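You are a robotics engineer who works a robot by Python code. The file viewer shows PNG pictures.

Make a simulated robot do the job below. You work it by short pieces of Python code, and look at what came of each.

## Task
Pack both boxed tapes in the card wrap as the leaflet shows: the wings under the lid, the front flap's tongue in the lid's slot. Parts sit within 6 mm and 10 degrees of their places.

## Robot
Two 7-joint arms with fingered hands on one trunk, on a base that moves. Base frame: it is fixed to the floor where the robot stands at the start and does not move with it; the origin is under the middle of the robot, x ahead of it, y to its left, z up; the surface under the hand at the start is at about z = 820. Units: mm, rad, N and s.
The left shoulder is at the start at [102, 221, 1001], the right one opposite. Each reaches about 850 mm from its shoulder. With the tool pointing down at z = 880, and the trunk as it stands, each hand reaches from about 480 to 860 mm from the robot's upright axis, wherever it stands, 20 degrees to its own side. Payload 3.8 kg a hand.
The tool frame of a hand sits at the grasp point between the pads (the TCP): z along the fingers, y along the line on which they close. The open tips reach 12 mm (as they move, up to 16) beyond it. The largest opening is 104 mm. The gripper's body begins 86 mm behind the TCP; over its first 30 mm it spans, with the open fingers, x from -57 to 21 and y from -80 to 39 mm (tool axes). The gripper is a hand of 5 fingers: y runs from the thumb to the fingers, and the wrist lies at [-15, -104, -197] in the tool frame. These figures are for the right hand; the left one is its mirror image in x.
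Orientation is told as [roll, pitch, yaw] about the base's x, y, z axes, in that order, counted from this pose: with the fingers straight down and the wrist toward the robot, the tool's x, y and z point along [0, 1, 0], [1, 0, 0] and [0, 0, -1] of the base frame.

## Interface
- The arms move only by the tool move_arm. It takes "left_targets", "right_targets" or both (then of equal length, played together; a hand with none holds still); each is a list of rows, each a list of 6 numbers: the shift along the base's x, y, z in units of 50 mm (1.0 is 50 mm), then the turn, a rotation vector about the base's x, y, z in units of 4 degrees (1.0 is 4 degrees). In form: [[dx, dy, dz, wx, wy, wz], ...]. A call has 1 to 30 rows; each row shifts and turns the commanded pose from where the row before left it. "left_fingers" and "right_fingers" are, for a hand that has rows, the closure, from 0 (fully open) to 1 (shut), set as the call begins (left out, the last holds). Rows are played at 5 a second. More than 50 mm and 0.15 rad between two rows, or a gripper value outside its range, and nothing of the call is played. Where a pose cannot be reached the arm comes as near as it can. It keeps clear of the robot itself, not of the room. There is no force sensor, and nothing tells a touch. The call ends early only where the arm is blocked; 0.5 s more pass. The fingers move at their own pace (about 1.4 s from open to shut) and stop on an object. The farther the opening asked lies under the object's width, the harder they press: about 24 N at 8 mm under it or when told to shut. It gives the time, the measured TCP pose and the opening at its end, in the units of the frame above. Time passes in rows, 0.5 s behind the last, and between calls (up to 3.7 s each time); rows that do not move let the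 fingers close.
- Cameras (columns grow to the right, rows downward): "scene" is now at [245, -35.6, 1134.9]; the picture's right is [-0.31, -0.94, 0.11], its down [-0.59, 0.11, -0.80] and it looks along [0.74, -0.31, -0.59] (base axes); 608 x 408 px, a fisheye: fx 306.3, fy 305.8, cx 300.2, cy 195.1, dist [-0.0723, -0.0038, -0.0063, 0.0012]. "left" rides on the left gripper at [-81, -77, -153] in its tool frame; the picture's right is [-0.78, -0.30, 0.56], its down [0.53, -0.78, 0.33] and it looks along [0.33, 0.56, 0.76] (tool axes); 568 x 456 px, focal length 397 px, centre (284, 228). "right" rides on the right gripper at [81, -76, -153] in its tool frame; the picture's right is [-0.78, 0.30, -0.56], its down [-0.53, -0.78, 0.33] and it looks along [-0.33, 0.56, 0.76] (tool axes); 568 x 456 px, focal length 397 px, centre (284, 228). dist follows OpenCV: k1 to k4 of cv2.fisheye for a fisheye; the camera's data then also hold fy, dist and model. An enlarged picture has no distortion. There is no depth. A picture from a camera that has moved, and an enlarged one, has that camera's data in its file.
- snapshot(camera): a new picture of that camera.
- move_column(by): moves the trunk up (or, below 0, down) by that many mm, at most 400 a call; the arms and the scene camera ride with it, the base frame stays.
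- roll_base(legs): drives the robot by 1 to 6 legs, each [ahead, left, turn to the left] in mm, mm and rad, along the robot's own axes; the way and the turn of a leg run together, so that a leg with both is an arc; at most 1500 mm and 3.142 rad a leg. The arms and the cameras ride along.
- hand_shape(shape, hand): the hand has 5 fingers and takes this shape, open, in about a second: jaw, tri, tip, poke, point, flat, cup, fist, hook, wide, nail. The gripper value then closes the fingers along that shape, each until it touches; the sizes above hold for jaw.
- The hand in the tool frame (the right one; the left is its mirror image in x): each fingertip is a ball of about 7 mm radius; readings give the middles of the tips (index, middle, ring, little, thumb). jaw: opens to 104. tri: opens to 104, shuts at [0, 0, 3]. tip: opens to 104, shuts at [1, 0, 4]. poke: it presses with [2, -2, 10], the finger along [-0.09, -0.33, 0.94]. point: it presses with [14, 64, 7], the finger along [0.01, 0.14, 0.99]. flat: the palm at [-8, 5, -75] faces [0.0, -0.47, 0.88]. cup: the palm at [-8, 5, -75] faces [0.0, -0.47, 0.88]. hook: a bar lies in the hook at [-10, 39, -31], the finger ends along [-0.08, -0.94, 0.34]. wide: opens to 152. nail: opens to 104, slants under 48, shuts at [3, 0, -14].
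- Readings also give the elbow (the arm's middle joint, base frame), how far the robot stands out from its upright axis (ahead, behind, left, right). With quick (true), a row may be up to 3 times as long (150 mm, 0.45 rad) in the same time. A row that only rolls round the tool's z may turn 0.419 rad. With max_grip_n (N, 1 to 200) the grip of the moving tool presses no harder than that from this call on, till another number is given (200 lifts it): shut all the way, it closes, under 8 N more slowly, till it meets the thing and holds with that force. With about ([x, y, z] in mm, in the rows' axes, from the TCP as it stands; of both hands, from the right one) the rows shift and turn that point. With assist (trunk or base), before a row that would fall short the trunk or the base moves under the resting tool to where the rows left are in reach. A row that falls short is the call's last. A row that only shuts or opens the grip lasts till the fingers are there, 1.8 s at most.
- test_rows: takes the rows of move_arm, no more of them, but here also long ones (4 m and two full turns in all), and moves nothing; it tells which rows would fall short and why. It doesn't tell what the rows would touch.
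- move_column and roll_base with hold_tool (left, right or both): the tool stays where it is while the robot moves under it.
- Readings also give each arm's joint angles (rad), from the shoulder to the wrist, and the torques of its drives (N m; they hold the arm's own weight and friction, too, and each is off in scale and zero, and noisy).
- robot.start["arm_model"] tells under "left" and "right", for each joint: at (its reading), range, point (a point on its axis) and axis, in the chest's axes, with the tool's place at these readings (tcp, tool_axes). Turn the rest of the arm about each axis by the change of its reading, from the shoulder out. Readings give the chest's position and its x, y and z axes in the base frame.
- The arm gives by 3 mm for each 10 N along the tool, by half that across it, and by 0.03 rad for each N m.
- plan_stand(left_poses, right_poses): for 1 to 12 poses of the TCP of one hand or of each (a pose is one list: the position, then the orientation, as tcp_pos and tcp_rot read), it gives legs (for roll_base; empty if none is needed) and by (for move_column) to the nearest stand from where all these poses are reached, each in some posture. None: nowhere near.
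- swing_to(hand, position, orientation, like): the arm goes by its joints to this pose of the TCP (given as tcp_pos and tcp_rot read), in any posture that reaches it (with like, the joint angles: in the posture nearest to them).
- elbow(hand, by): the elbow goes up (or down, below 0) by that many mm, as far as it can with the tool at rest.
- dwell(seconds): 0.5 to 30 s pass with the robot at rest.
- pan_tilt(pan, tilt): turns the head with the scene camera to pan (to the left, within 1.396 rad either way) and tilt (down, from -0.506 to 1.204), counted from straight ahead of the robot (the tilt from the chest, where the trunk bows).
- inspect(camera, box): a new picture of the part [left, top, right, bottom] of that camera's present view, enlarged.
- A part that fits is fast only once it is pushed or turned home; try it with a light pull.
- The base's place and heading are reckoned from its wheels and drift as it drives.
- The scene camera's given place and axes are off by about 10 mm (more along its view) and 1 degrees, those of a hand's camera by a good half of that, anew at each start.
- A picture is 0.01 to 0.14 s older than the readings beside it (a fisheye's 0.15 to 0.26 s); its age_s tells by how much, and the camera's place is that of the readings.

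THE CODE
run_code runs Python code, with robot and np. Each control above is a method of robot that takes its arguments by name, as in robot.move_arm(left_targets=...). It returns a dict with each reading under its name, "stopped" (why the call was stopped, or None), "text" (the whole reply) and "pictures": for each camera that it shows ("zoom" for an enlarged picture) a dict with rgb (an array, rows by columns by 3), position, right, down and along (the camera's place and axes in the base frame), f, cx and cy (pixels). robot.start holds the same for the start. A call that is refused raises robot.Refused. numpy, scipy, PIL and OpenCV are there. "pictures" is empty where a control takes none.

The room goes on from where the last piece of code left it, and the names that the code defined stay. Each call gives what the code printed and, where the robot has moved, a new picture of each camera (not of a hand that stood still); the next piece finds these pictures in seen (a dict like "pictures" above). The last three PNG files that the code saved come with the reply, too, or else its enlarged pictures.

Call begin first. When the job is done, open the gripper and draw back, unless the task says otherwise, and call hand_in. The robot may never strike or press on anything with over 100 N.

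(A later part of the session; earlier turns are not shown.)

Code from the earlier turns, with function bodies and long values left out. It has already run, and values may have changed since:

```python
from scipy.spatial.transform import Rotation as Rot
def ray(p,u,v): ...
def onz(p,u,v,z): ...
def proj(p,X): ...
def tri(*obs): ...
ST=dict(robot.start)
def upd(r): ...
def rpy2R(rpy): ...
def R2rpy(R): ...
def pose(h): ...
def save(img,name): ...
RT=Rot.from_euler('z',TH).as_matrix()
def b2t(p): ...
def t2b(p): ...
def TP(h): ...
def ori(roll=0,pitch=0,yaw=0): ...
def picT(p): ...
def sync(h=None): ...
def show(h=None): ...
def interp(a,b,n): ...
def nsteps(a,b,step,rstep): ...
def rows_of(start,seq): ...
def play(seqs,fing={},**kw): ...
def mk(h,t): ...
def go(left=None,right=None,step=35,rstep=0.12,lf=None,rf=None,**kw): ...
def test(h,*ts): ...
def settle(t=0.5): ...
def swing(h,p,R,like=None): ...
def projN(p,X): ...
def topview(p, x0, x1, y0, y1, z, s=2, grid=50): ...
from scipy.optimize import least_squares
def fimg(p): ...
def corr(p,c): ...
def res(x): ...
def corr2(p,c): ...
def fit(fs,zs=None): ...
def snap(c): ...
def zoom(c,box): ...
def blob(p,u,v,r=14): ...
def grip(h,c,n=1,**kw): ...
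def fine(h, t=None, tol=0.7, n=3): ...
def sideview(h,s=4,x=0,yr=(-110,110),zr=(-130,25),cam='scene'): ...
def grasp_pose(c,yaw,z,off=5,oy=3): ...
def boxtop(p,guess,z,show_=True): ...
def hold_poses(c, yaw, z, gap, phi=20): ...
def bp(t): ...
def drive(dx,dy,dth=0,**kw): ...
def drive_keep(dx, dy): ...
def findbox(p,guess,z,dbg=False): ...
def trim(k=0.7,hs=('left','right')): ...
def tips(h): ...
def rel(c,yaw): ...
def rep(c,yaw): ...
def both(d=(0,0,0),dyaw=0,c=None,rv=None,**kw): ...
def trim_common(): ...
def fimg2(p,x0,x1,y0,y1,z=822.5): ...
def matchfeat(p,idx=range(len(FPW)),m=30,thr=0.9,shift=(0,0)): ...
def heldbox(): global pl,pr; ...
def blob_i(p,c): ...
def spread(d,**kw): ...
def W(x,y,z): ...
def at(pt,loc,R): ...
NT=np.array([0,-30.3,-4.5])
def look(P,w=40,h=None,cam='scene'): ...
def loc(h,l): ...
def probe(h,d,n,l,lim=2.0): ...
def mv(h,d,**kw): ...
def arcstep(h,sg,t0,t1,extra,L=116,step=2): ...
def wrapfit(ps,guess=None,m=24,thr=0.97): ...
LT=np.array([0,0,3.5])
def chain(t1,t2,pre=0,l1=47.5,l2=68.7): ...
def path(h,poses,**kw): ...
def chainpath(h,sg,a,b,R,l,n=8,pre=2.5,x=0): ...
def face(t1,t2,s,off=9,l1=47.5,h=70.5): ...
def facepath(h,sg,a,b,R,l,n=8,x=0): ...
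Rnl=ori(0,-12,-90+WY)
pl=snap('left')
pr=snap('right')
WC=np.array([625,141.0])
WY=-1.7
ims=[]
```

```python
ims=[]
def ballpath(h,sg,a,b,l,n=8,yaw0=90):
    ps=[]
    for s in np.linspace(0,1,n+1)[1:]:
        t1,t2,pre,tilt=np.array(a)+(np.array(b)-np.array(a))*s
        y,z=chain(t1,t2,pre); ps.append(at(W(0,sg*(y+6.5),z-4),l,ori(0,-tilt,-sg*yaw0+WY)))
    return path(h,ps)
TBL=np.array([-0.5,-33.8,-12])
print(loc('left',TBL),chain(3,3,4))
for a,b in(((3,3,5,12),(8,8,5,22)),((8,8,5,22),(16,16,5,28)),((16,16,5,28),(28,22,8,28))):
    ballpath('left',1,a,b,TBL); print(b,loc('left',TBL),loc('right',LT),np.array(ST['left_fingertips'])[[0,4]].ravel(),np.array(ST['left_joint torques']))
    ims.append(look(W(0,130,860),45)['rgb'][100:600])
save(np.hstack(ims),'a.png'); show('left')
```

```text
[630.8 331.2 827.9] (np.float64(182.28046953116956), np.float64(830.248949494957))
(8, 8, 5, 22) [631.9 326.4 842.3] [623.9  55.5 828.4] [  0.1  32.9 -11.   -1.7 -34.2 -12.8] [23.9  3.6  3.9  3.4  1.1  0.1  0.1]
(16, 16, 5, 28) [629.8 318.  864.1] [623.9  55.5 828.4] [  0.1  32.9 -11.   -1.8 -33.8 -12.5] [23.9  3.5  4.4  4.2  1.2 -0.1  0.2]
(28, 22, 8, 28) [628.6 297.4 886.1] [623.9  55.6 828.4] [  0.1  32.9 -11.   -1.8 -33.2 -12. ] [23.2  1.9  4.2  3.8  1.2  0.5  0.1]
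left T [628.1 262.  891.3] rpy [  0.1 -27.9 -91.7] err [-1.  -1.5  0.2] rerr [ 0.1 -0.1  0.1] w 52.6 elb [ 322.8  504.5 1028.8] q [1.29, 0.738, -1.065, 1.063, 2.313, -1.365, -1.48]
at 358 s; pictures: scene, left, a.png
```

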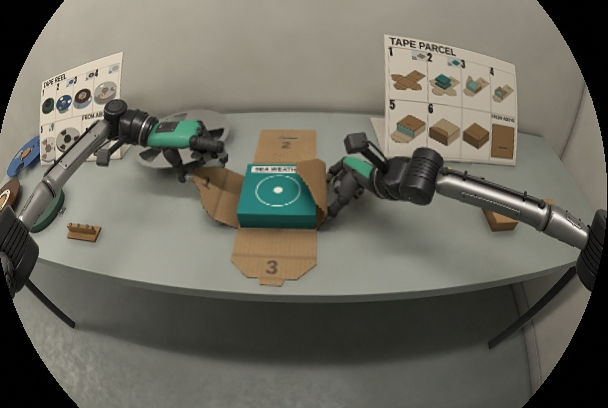

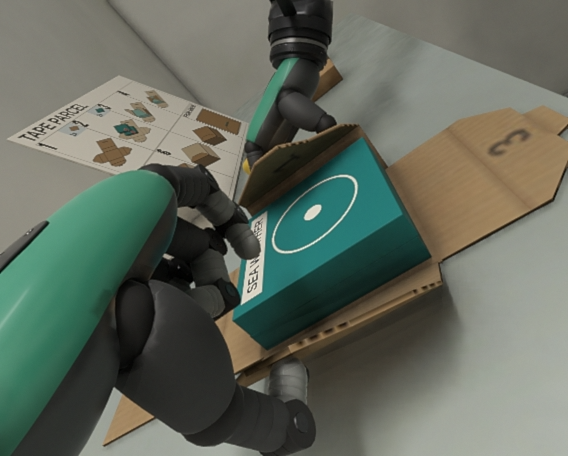

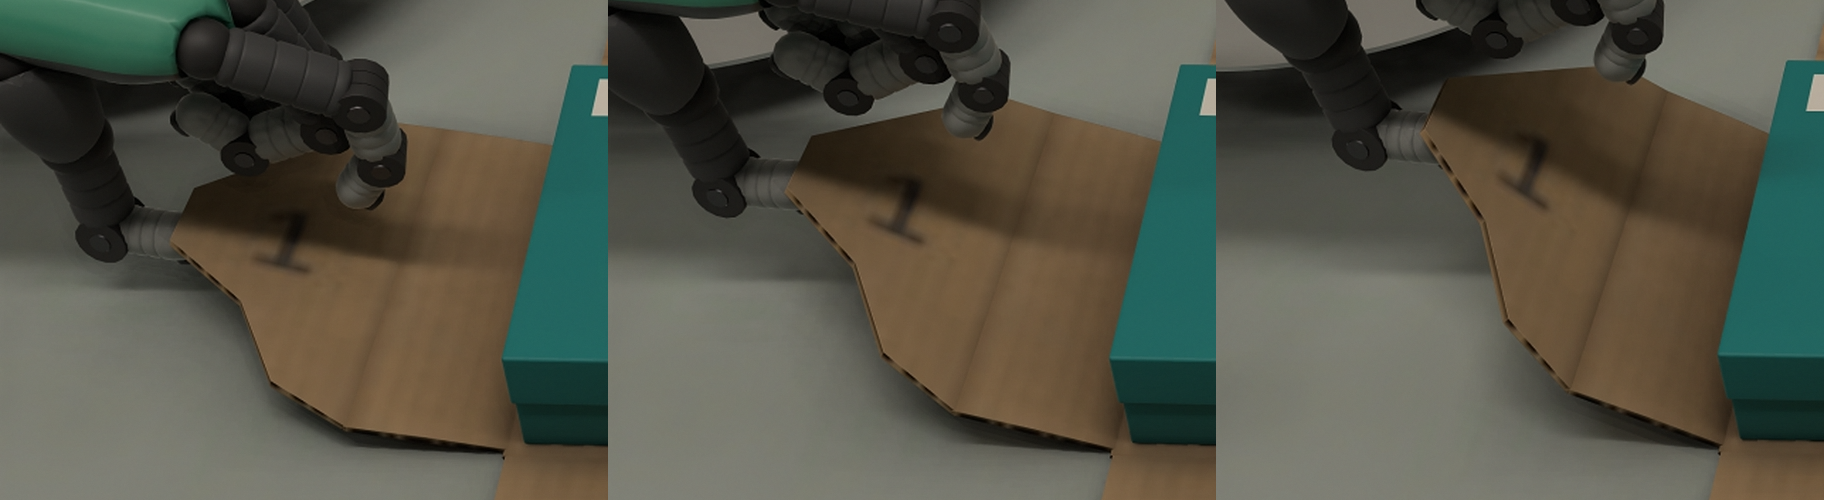

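```python
ims=[]; R28=ori(0,-28,-90+WY); WC=np.array([625,139.7])
print(face(32,24,66),loc('left',TBL)[1]-WC[1],loc('left',TBL)[2])
for a,b in(((32,24,66,9),(50,28,52,9)),((50,28,52,9),(68,30,40,9)),((68,30,40,9),(88,32,30,9)),((88,32,30,9),(90,60,28,9.5)),((90,60,28,9.5),(90,88,28,10))):
    facepath('left',1,a,b,R28,TBL); print(b,loc('left',TBL),loc('right',LT),np.array(ST['left_fingertips'])[[0,4]].ravel(),np.array(ST['left_joint torques']))
    ims.append(look(W(0,40,870),55)['rgb'][50:600])
mv('left',[0,-4,-3.5],step=1.5); settle(1); print(loc('left',TBL),np.array(ST['left_joint torques'])); ims.append(look(W(0,40,870),55)['rgb'][50:600])
save(np.vstack([np.hstack(ims[:3]),np.hstack(ims[3:])]),'a.png')
```

```text
(np.float64(155.1503543494949), np.float64(895.8549087084733)) 157.7451282062334 886.0863691936163
(50, 28, 52, 9) [629.4 260.7 907.2] [623.8  55.6 828.4] [  0.1  32.9 -11.   -1.8 -33.2 -12. ] [22.8  2.1  4.5  4.1  1.1  0.5  0.1]
(68, 30, 40, 9) [627.9 231.9 907.1] [623.8  55.6 828.4] [  0.1  32.9 -11.   -1.8 -33.2 -12. ] [22.4  1.5  4.5  4.2  1.   0.7  0.2]
(88, 32, 30, 9) [626.2 206.  904.2] [623.4  55.8 827. ] [  0.1  32.9 -11.   -2.2 -35.4 -12.7] [17.3  1.5  1.9  2.5  0.1  0.5  0.1]
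(90, 60, 28, 9.5) [627.5 191.3 892.6] [623.9  55.7 827. ] [  0.1  32.9 -11.   -1.9 -30.  -12.9] [21.8  0.5  3.9  3.8  1.   1.1 -0. ]
(90, 88, 28, 10) [623.8 180.8 883.6] [623.7  55.7 827.1] [  0.1  32.9 -11.   -0.2 -34.1 -11.8] [20.   1.5  2.9  3.4  0.3  0.3  0.1]
[625.9 178.7 880.4] [20.   1.4  3.2  3.8  0.8  0.2  0.1]
at 370 s; pictures: scene, left, a.png
```

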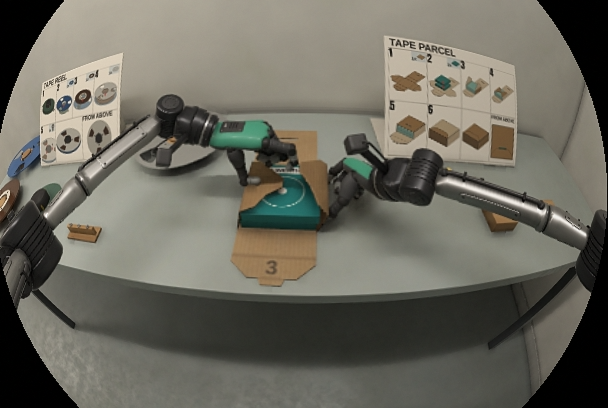

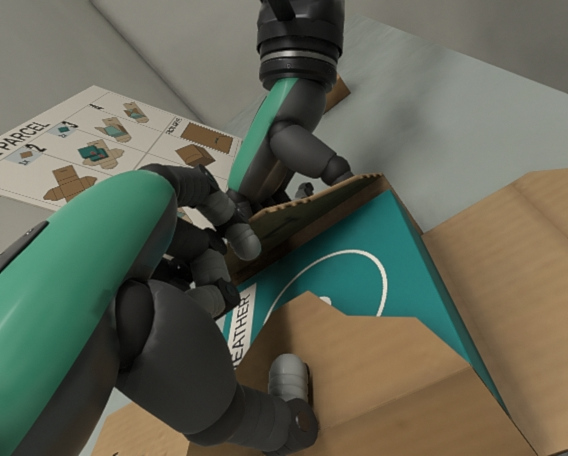

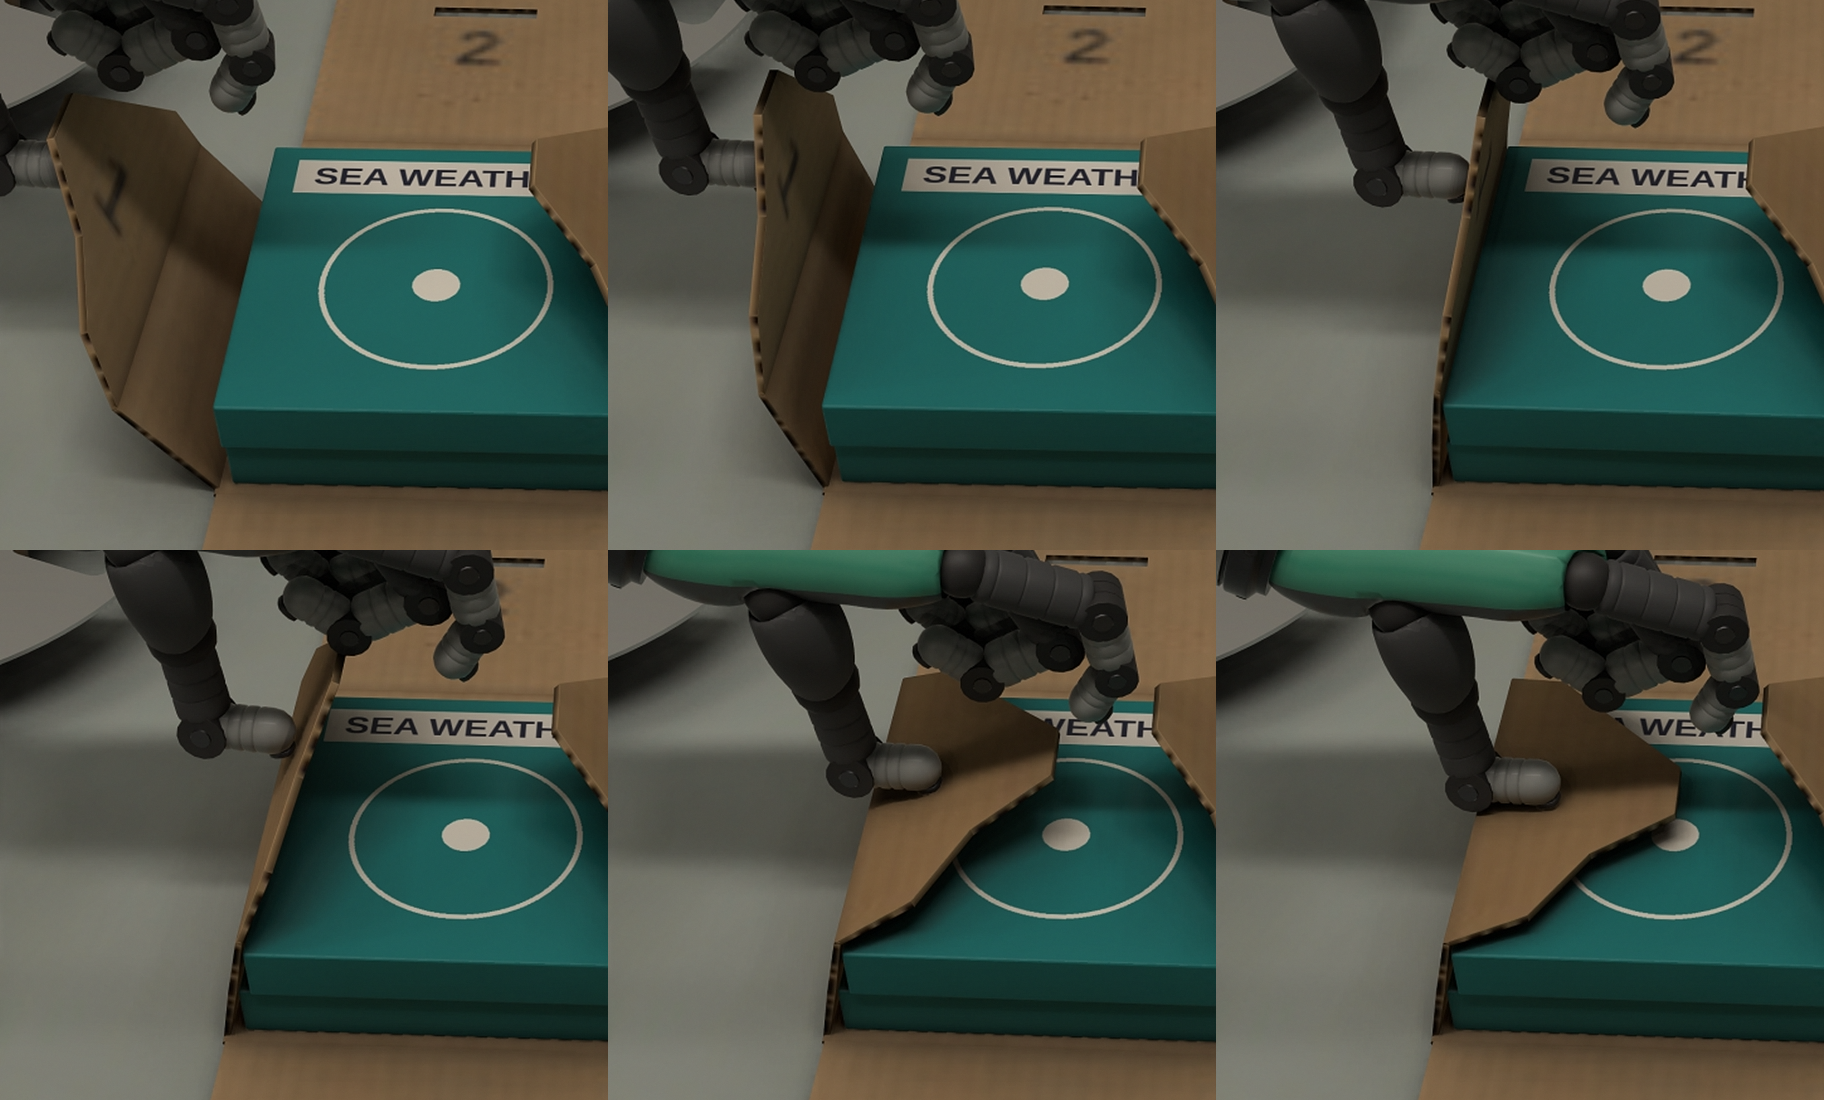

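```python
mv('left',[0,0,-2],step=1); settle(0.5); print(loc('left',TBL))
mv('left',[0,8,16],step=4); mv('left',[0,25,22],step=5); mv('left',[0,50,25],step=12)
mv('right',[0,-25,5],step=6); mv('right',[0,-15,60],step=15)
go(left=([590,300,960],ori(-20,0,0)),right=([590,-20,960],ori(20,0,0)))
upd(robot.hand_shape(shape='tip',hand='left')); grip('left',0.3,2); settle(); trim()
pl=snap('left');pr=snap('right'); print(findbox(pl,WC,861.5),findbox(pr,WC,861.5))
save(np.hstack([topview(p,440,920,-60,360,822.5) for p in(pl,pr)]),'a.png')
z=look(W(-40,0,860),55)
```

```text
[624.8 179.  878. ]
(array([624.8, 132.2]), np.float64(-2.5847255986441104)) (array([624.4, 131.7]), np.float64(-2.5677018130007627))
at 385 s; pictures: scene, right, left, a.png
```

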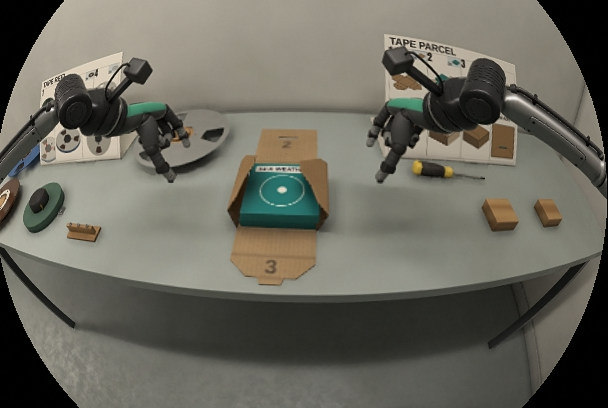

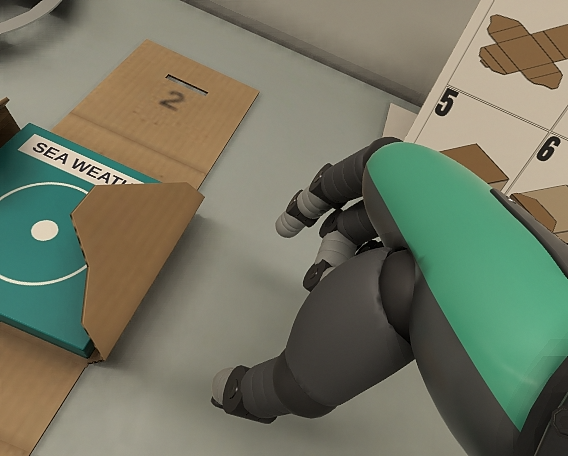

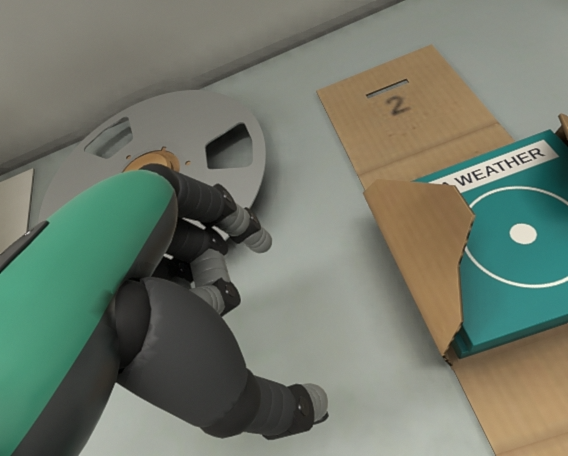

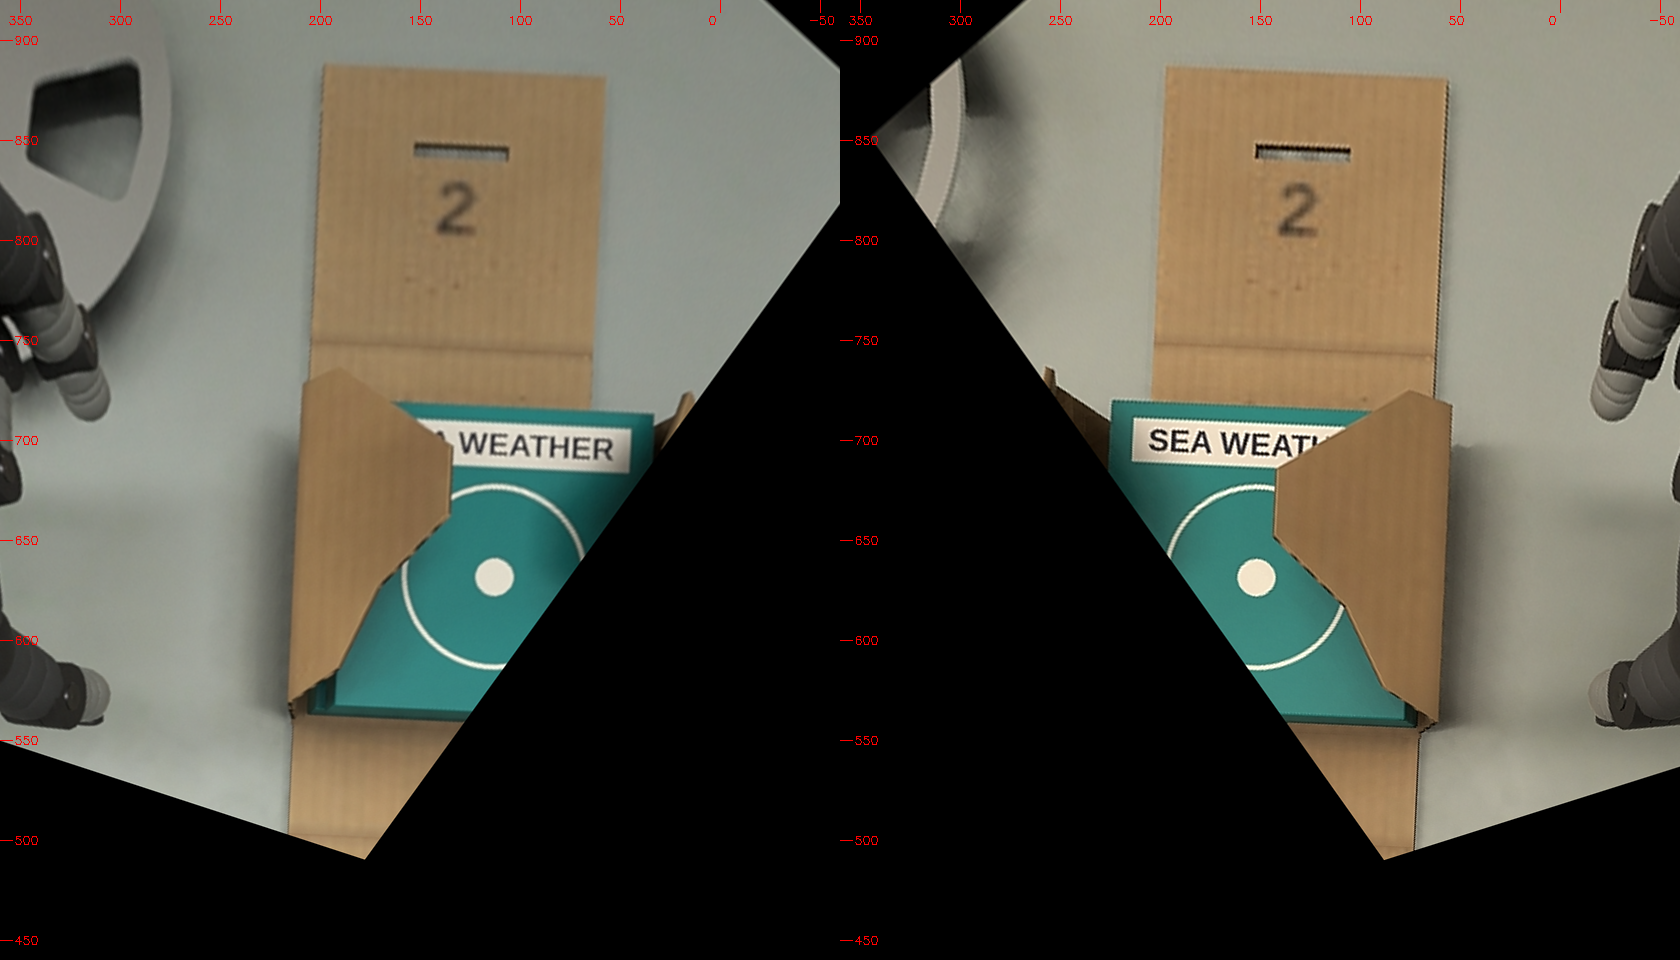

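```python
WC=np.array([625.5,138.8]); WY=-2.5
go(**hold_poses(WC,WY,890,50)); trim(0.6); go(**hold_poses(WC,WY,853,45),step=10); trim(0.5)
ims=[]
for gap in(22,14,11.5,10):
    go(**hold_poses(WC,WY,853,gap),step=3); rep(WC,WY); ims.append(look(W(-60,0,850),55,40)['rgb'][130:500])
save(np.vstack([np.hstack(ims[:2]),np.hstack(ims[2:])]),'a.png')
```

```text
[ 43.   87.4 851.7 -44.   88.6 853. ] [ 35.8 -87.7 852.2 -35.2 -88.2 851.9] [array([0. , 0.5]), array([ 0.2, -0.5])] [array([ 0. , -1.3, -0.8]), array([ 0.2,  1.2, -1. ])]
    [19.5  1.8  5.4  2.  -0.3  1.1  0.1] [13.2 -0.9  7.4  1.5 -0.4  0.6 -0. ]
[ 36.5  80.8 851.7 -36.8  80.9 852.5] [ 40.7 -80.7 852.3 -43.1 -82.3 852.7] [array([0.4, 0. ]), array([ 0. , -1.5])] [array([ 0.1, -0.4, -1. ]), array([-0.8,  0.4, -0.7])]
    [19.2  1.1  5.6  2.6 -0.1  1.5  0.1] [13.7 -1.1  7.5  2.2 -0.2  0.8 -0. ]
[ 40.4  78.5 853.8 -43.2  79.1 854.8] [ 43.  -79.2 850.  -41.5 -80.  851.4] [array([0.3, 0.3]), array([-1.1, -1.5])] [array([-1. , -0.2,  0.7]), array([ 0.8,  0.2, -2. ])]
    [19.3  1.   5.5  2.  -0.2  1.5  0.1] [12.9 -2.   7.2  2.2 -0.2  0.8  0. ]
[ 42.2  76.7 853.2 -42.   77.6 854.6] [ 42.1 -74.8 851.7 -42.6 -77.4 851.5] [array([0.1, 0.3]), array([ 0.6, -2. ])] [array([ 0.2, -0.2,  0.5]), array([ 0.4,  1.3, -0.7])]
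    [19.1  1.   5.5  2.7 -0.   1.4  0.1] [13.1 -2.2  7.3  2.4 -0.2  0.9  0.1]
at 393 s; pictures: scene, right, left, a.png
```

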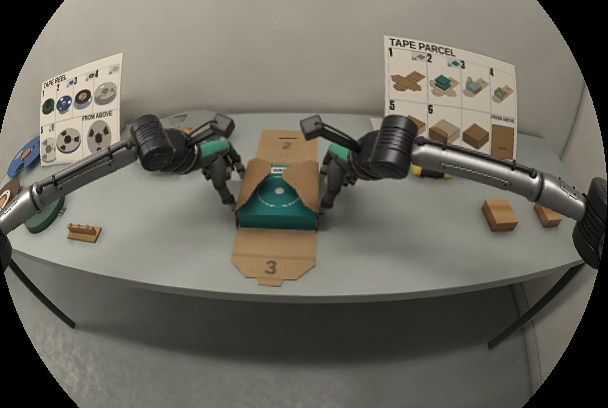

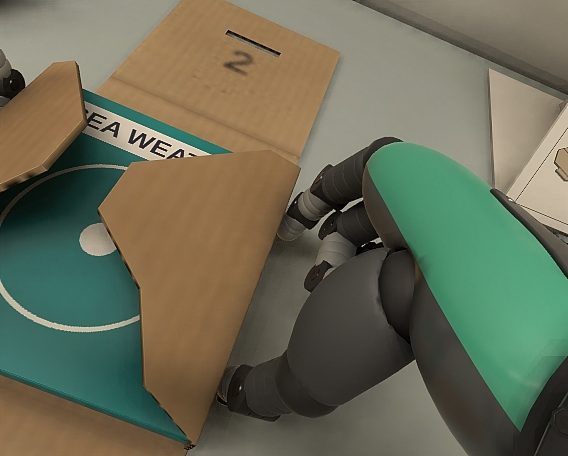

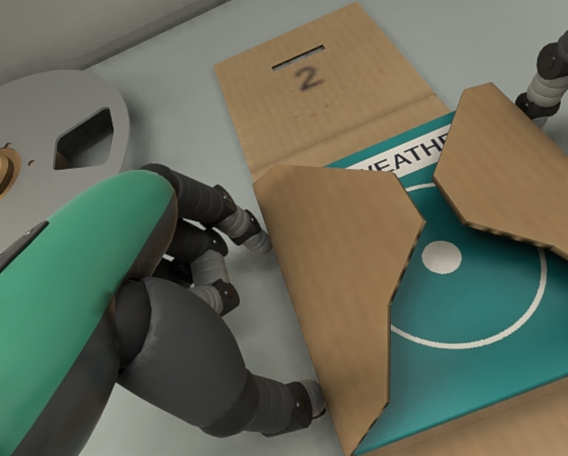

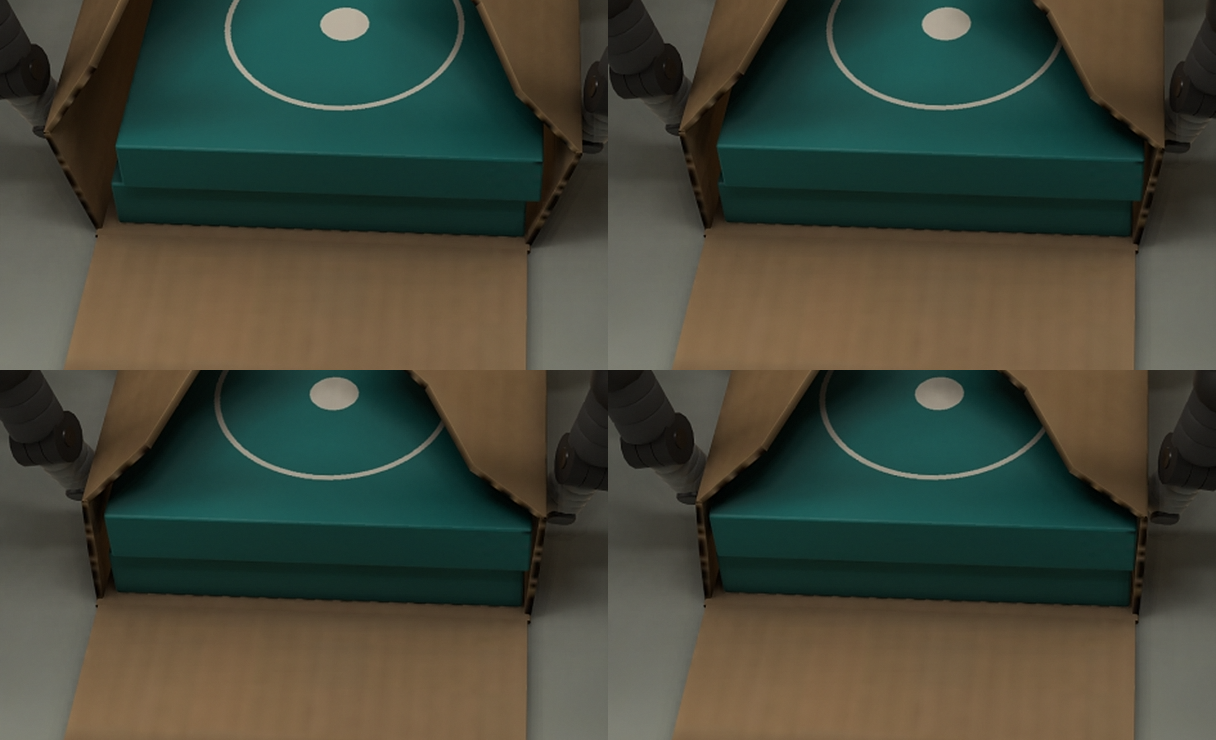

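```python
go(**hold_poses(WC,WY,853,8.5),step=2); rep(WC,WY)
both((-35,-10,0),dyaw=1.7,step=3); WC=WC+[-35,-10]; WY+=1.7; rep(WC,WY)
go(**hold_poses(WC,WY,853,14),step=2); go(**hold_poses(WC,WY,853,40),step=6); go(**hold_poses(WC,WY,900,50),step=15); go(**hold_poses(WC+[-30,0],WY,990,80)); settle(); trim()
pl=snap('left');pr=snap('right'); print(findbox(pl,WC,861.5),findbox(pr,WC,861.5))
save(np.hstack([topview(p,390,880,-20,280,822.5) for p in(pl,pr)]),'a.png')
z=look(W(-130,0,830),55)
```

```text
[ 40.8  76.3 851.3 -42.6  76.6 853.5] [ 42.5 -76.2 852.5 -42.3 -77.1 852. ] [array([0.7, 0.3]), array([-1., -2.])] [array([-0.4,  0.4, -0.6]), array([ 0.7,  0.3, -0.3])]
    [19.6 -0.   5.3  3.3  0.2  1.9  0.1] [14.3 -3.3  7.8  2.7 -0.1  1.5  0.1]
[ 43.9  76.3 851.3 -42.   77.6 852.3] [ 44.3 -76.7 851.1 -42.5 -77.9 851.3] [array([1.3, 2.4]), array([-1.1, -2. ])] [array([ 0.5, -0.2, -0.5]), array([ 0.5, -0.4, -1.1])]
    [17.6  0.8  5.2  4.1  0.   1.9  0.2] [12.5 -2.1  7.4  3.2 -0.2  1.1  0.1]
(array([592.4, 126.9]), np.float64(-0.7645660786078213)) (array([593.3, 127.5]), np.float64(-0.8744271572921272))
at 402 s; pictures: scene, right, left, a.png
```

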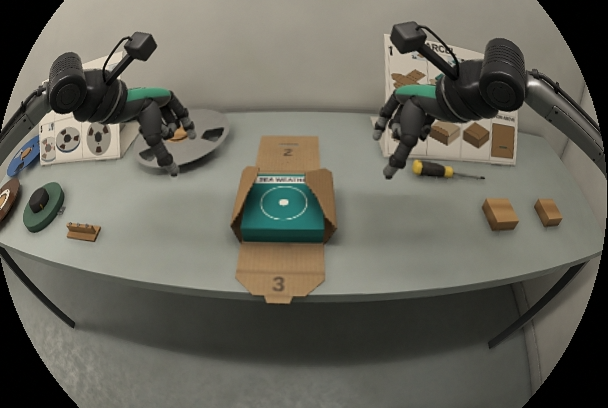

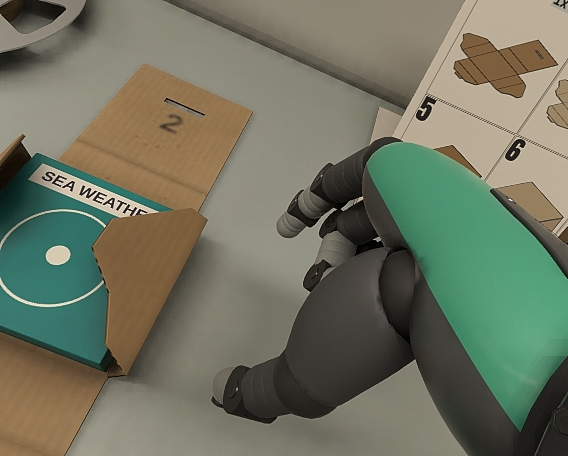

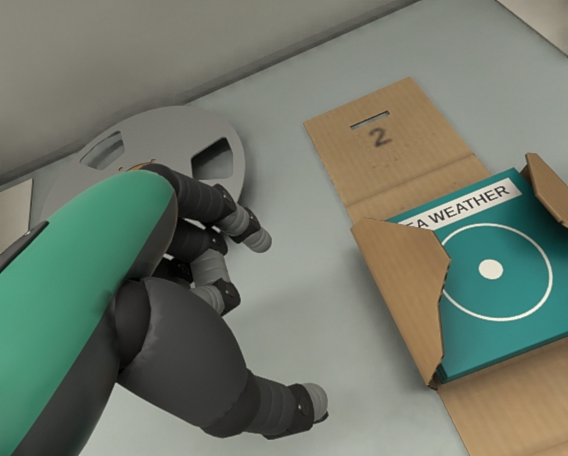

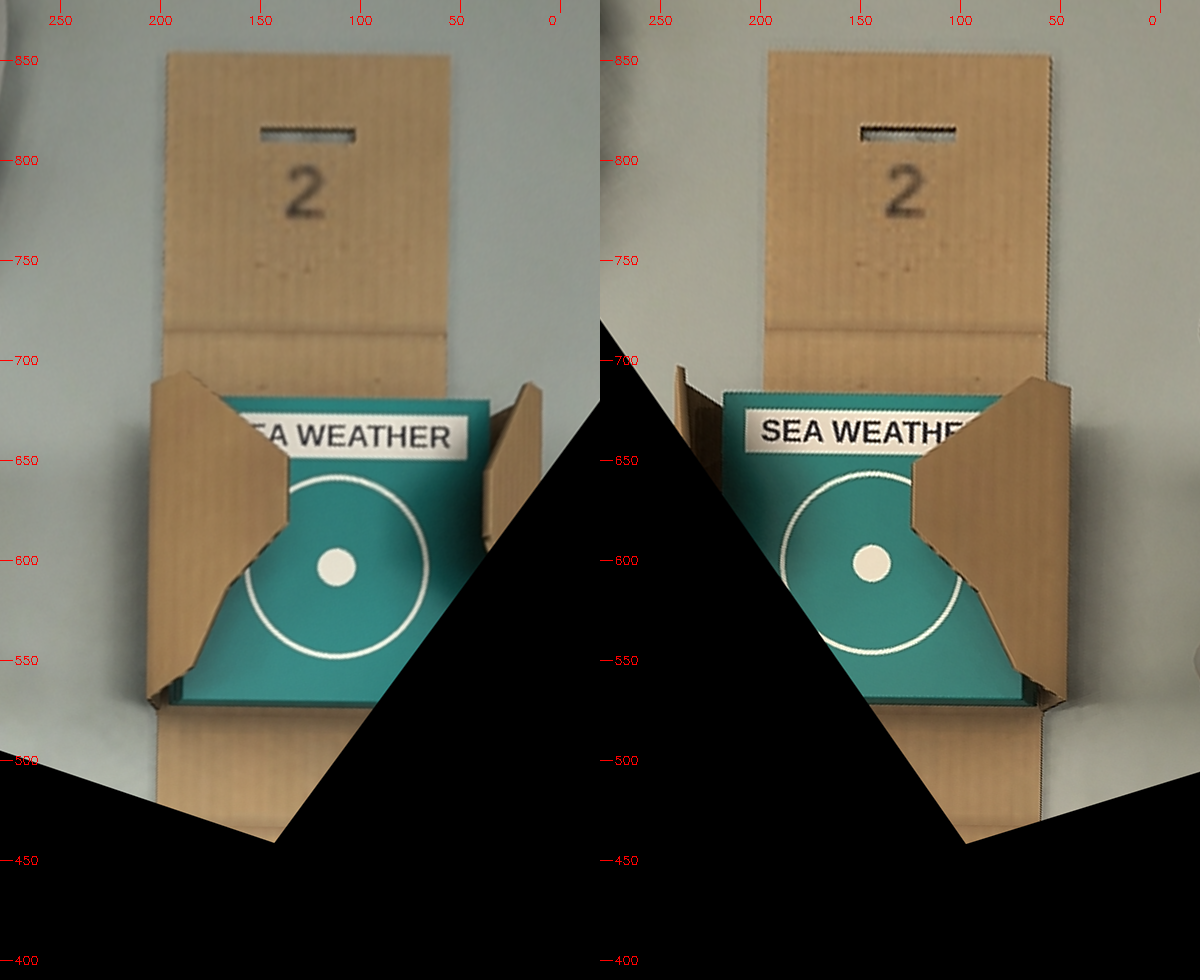

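```python
WC=np.array([592.8,129.]); WY=-0.7
upd(robot.hand_shape(shape='nail',hand='right')); grip('right',0.5,2); grip('left',1.0,2); print(ST['right_fingertips'],ST['left_fingertips'])
NI=np.array([0,30.5,-4.5]); Rlid=ori(0,12,WY)
print(test('right',at(W(270,0,960),NI,Rlid),at(W(270,0,820),NI,Rlid),at(W(157,0,984),NI,Rlid)))
Rp=ori(0,0,-45)
print(test('left',at(W(-105,0,950),LT,Rp),at(W(-105,0,828),LT,Rp)))
```

```text
[[0.3, 33.2, -11.2], [-8.7, -3.2, -47.7], [-25.0, -7.2, -55.5], [-35.9, -7.5, -62.1], [0.8, -33.9, -12.0]] [[-1.8, 2.0, 4.7], [9.7, -3.9, -49.4], [24.8, -7.4, -57.6], [36.0, -8.0, -63.9], [0.7, -5.9, 3.0]]
right hand would fall short: row 3, 4, 5, 6 (row 3: the arm is stretched; short by 74.0 mm and 0.087 rad; another posture of the arm reaches the last pose; with assist the robot looks for a place from which the rows are in reach)
right fingertips at the last pose, as now bent (base frame): [[886.0, 88.0, 990.0], [856.0, 89.0, 1033.0], [849.0, 74.0, 1041.0], [846.0, 64.0, 1049.0], [824.0, 110.0, 1005.0]]
every row is in reach
left fingertips at the last pose, as now bent (base frame): [[635.0, 176.0, 827.0], [642.0, 186.0, 882.0], [655.0, 196.0, 890.0], [664.0, 202.0, 896.0], [635.0, 185.0, 828.0]]
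at 408 s; pictures: scene, right, left
```

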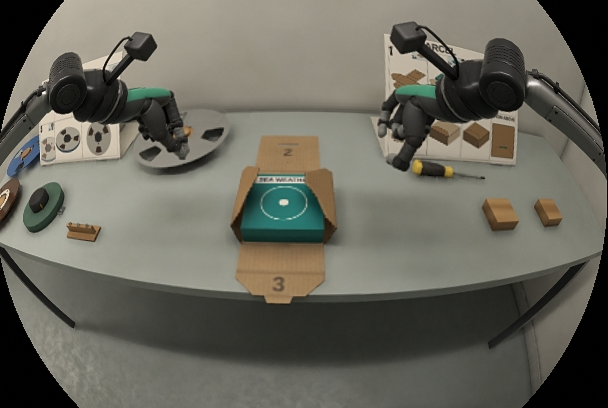

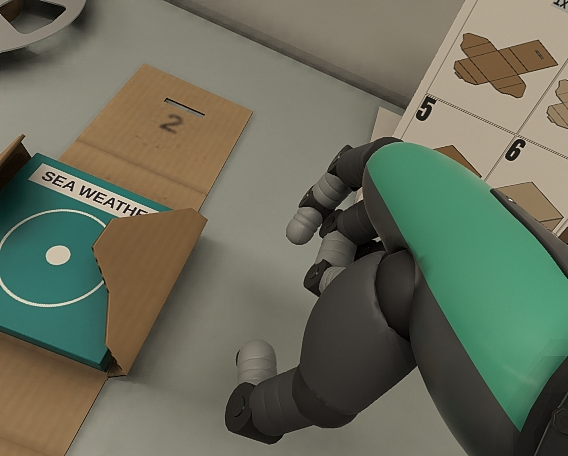

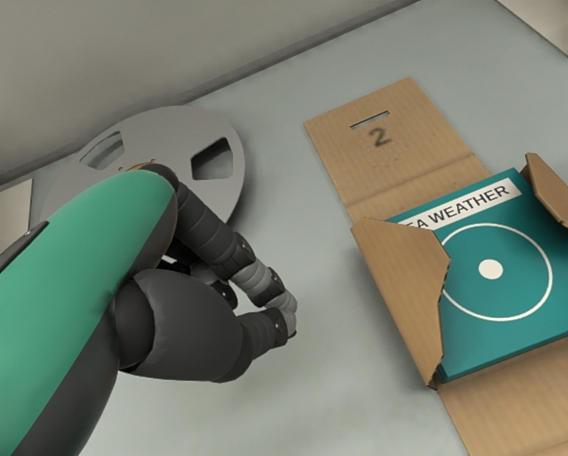

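```python
Rp=ori(0,0,-70)
rp=[at(W(275,0,860),NI,Rlid),at(W(270,0,818),NI,Rlid),at(W(240,0,910),NI,ori(0,20,0)),at(W(157,0,984),NI,ori(0,20,0))]
r=robot.plan_stand(left_poses=[bp(at(W(-105,0,828),LT,Rp))],right_poses=[bp(t) for t in rp]); print(r['text'])
print(ST['trunk travel left (down, up)'],b2t(ST['chest position']),ST['chest axes'],ST['stands out'])
upd(robot.pan_tilt(pan=0,tilt=1.2)); ps=snap('scene')
```

```text
legs: [[225.0, 150.0, 0.0]]
by: 0.0
[-200.0, 256.0] [  63.7  107.4 1123.6] [[0.926, -0.335, -0.174], [0.3402, 0.9404, 0.0], [0.1637, -0.0592, 0.9847]] [585.0, 380.0, 556.0, 532.0]
at 410 s; pictures: scene
```

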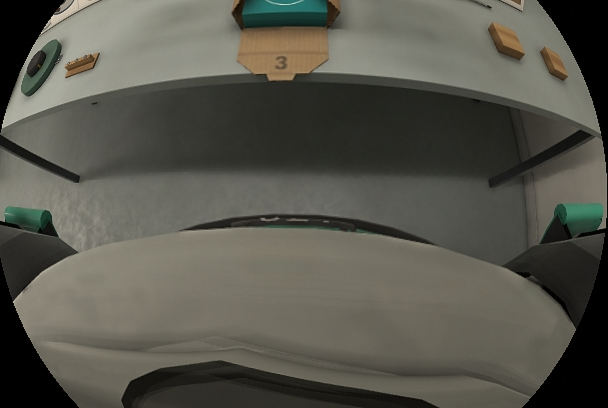

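```python
for z in(1000,800,300): print(onz(ps,305,215,z))
upd(robot.pan_tilt(pan=0,tilt=0.6))
AM=robot.start['arm_model']
def fk(h,q):
    m=AM[h]; Rr=np.eye(3); t=np.zeros(3); pts=[]
    for i in range(7):
        p=np.array(m['point'][i]); a=np.array(m['axis'][i]); pts.append(Rr@p+t)
        Ri=Rot.from_rotvec(a/np.linalg.norm(a)*(q[i]-m['at'][i])).as_matrix()
        t=Rr@(p-Ri@p)+t; Rr=Rr@Ri
    return Rr@np.array(m['tcp'])+t,Rr@np.array(m['tool_axes']).T,np.array(pts)
def chestT(shift=(0,0,0)): return b2t(ST['chest position'])+np.array(shift),RT.T@np.array(ST['chest axes']).T
def ik(h,T,shift=(0,0,0),q0=None):
    c,C=chestT(shift); rg=np.array(AM[h]['range']); q0=np.clip(np.array(ST[h+'_joint angles']) if q0 is None else q0,rg[:,0]+.06,rg[:,1]-.06)
    def f(q):
        p,R,_=fk(h,q); return np.r_[C@p+c-T[0],200*Rot.from_matrix(C@R@T[1].T).as_rotvec(),0.5*(q-q0)]
    s=least_squares(f,q0,bounds=(rg[:,0]+.05,rg[:,1]-.05)); return s.x,round(float(np.linalg.norm(s.fun[:6])),1),C@fk(h,s.x)[2][3]+c
p,R,_=fk('right',ST['right_joint angles']); c,C=chestT(); print(C@p+c,TP('right')[0])
np.set_printoptions(precision=2)
for sh in((50,120,0),(80,150,0),(100,150,0)):
    print(sh)
    for t in [at(W(275,0,870),NI,ori(0,10,0)),at(W(270,0,818),NI,ori(0,10,0)),at(W(240,0,910),NI,ori(0,10,0)),at(W(157,0,984),NI,ori(0,10,0))]: print('  ',ik('right',t,sh))
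    print('  L',ik('left',at(W(-105,0,828),LT,Rp),sh))
np.set_printoptions(precision=1)
```

```text
[ 197.1  102.5 1000. ]
[223.6  99.  800. ]
[289.6  90.4 300. ]
[557.8 -16.9 991.3] [558.1 -17.8 992.3]
(50, 120, 0)
   (array([ 1.68, -0.08, -1.48,  0.19,  1.33, -1.06,  0.3 ]), 3.6, array([ 439.12,   54.59, 1100.65]))
   (array([ 1.6 , -0.08, -1.5 ,  0.19,  1.31, -0.98,  0.31]), 3.7, array([ 436.7 ,   54.62, 1076.25]))
   (array([ 1.75,  0.24, -1.56,  0.82,  1.3 , -1.19,  0.61]), 0.0, array([ 440.2 ,  -38.8 , 1118.67]))
   (array([ 1.89,  0.51, -1.56,  1.37,  1.32, -1.37,  0.87]), 0.0, array([ 414.72, -114.45, 1157.44]))
  L (array([ 1.55,  0.5 , -1.65,  1.99,  1.11, -0.88,  0.39]), 0.0, array([ 421.93,  558.21, 1062.14]))
(80, 150, 0)
   (array([ 1.69,  0.29, -1.57,  0.8 ,  1.29, -1.12,  0.57]), 0.0, array([ 467.38,  -21.87, 1099.97]))
   (array([ 1.61,  0.29, -1.59,  0.8 ,  1.26, -1.03,  0.6 ]), 0.0, array([ 465.21,  -21.34, 1077.06]))
   (array([ 1.76,  0.44, -1.58,  1.11,  1.29, -1.21,  0.71]), 0.0, array([ 455.48,  -65.58, 1121.61]))
   (array([ 1.9 ,  0.66, -1.55,  1.56,  1.33, -1.39,  0.91]), 0.0, array([ 423.61, -123.16, 1156.34]))
  L (array([ 1.56,  0.4 , -1.67,  2.01,  1.02, -0.92,  0.54]), 0.0, array([ 461.29,  561.29, 1061.02]))
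(100, 150, 0)
   (array([ 1.7 ,  0.38, -1.59,  0.99,  1.27, -1.13,  0.67]), 0.0, array([ 480.82,  -48.63, 1102.75]))
   (array([ 1.62,  0.38, -1.63,  0.98,  1.23, -1.05,  0.7 ]), 0.0, array([ 479.04,  -47.9 , 1080.58]))
   (array([ 1.77,  0.51, -1.6 ,  1.25,  1.27, -1.22,  0.78]), 0.0, array([ 467.98,  -83.87, 1123.61]))
   (array([ 1.91,  0.71, -1.55,  1.66,  1.32, -1.4 ,  0.95]), 0.0, array([ 435.8 , -134.4 , 1156.78]))
  L (array([ 1.55,  0.4 , -1.68,  2.07,  0.97, -0.94,  0.61]), 0.0, array([ 481.06,  561.12, 1059.63]))
at 412 s; pictures: scene
```

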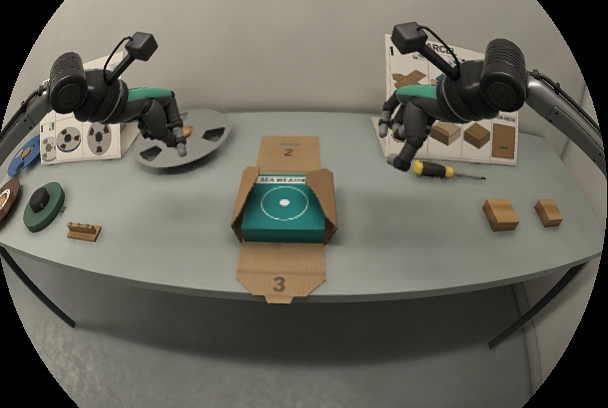

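```python
go(left=([470,230,1020],ori(-10,0,-20)),right=([540,-90,1030],ori(0,0,0)))
drive_keep(100,150); trim(1.0)
upd(robot.pan_tilt(pan=-0.25,tilt=0.65))
go(right=([720,60,990],ori(0,10,0)),left=([500,280,980],ori(0,0,-30))); settle(); trim()
pl=snap('left');pr=snap('right'); print(findbox(pl,WC,861.5),findbox(pr,WC,861.5))
save(np.hstack([topview(p,390,880,-20,280,822.5) for p in(pl,pr)]),'a.png'); show()
```

```text
base [140.1 256.9] -0.630253574643903 None
left T [ 570.   379.7 1020.6] rpy [-10.1   0.  -20.1] err [0.8 0.7 0.6] rerr [-0.1  0.  -0.2] w 0.0 elb [ 332.2  741.4 1128.6] q [1.752, 1.225, -1.241, 2.34, 1.447, -1.248, 0.88]
right T [ 640.5   59.2 1030.3] rpy [-0.2 -0.1  0.3] err [1.  0.1 0.3] rerr [-0.2 -0.1  0.2] w 52.7 elb [ 344.9 -214.1 1155.3] q [1.95, 1.115, -1.447, 2.136, 1.262, -1.435, 1.014]
(array([590.8, 125. ]), np.float64(-0.9332478656890759)) (None, np.float64(-0.8257352518565697))
left T [498.7 276.1 982. ] rpy [  0.1   0.1 -30.1] err [-0.4 -1.2  0.6] rerr [ 0.  0. -0.] w 0.0 elb [ 422.4  667.7 1132.6] q [1.789, 0.829, -1.365, 2.489, 1.185, -1.433, 1.169]
right T [716.6  56.5 990.6] rpy [0.5 9.8 0. ] err [-1.  -1.   0.2] rerr [ 0.1 -0.1 -0. ] w 52.7 elb [ 403.7 -173.5 1145.5] q [1.861, 0.874, -1.478, 1.691, 1.326, -1.408, 0.819]
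at 421 s; pictures: scene, right, left, a.png
```

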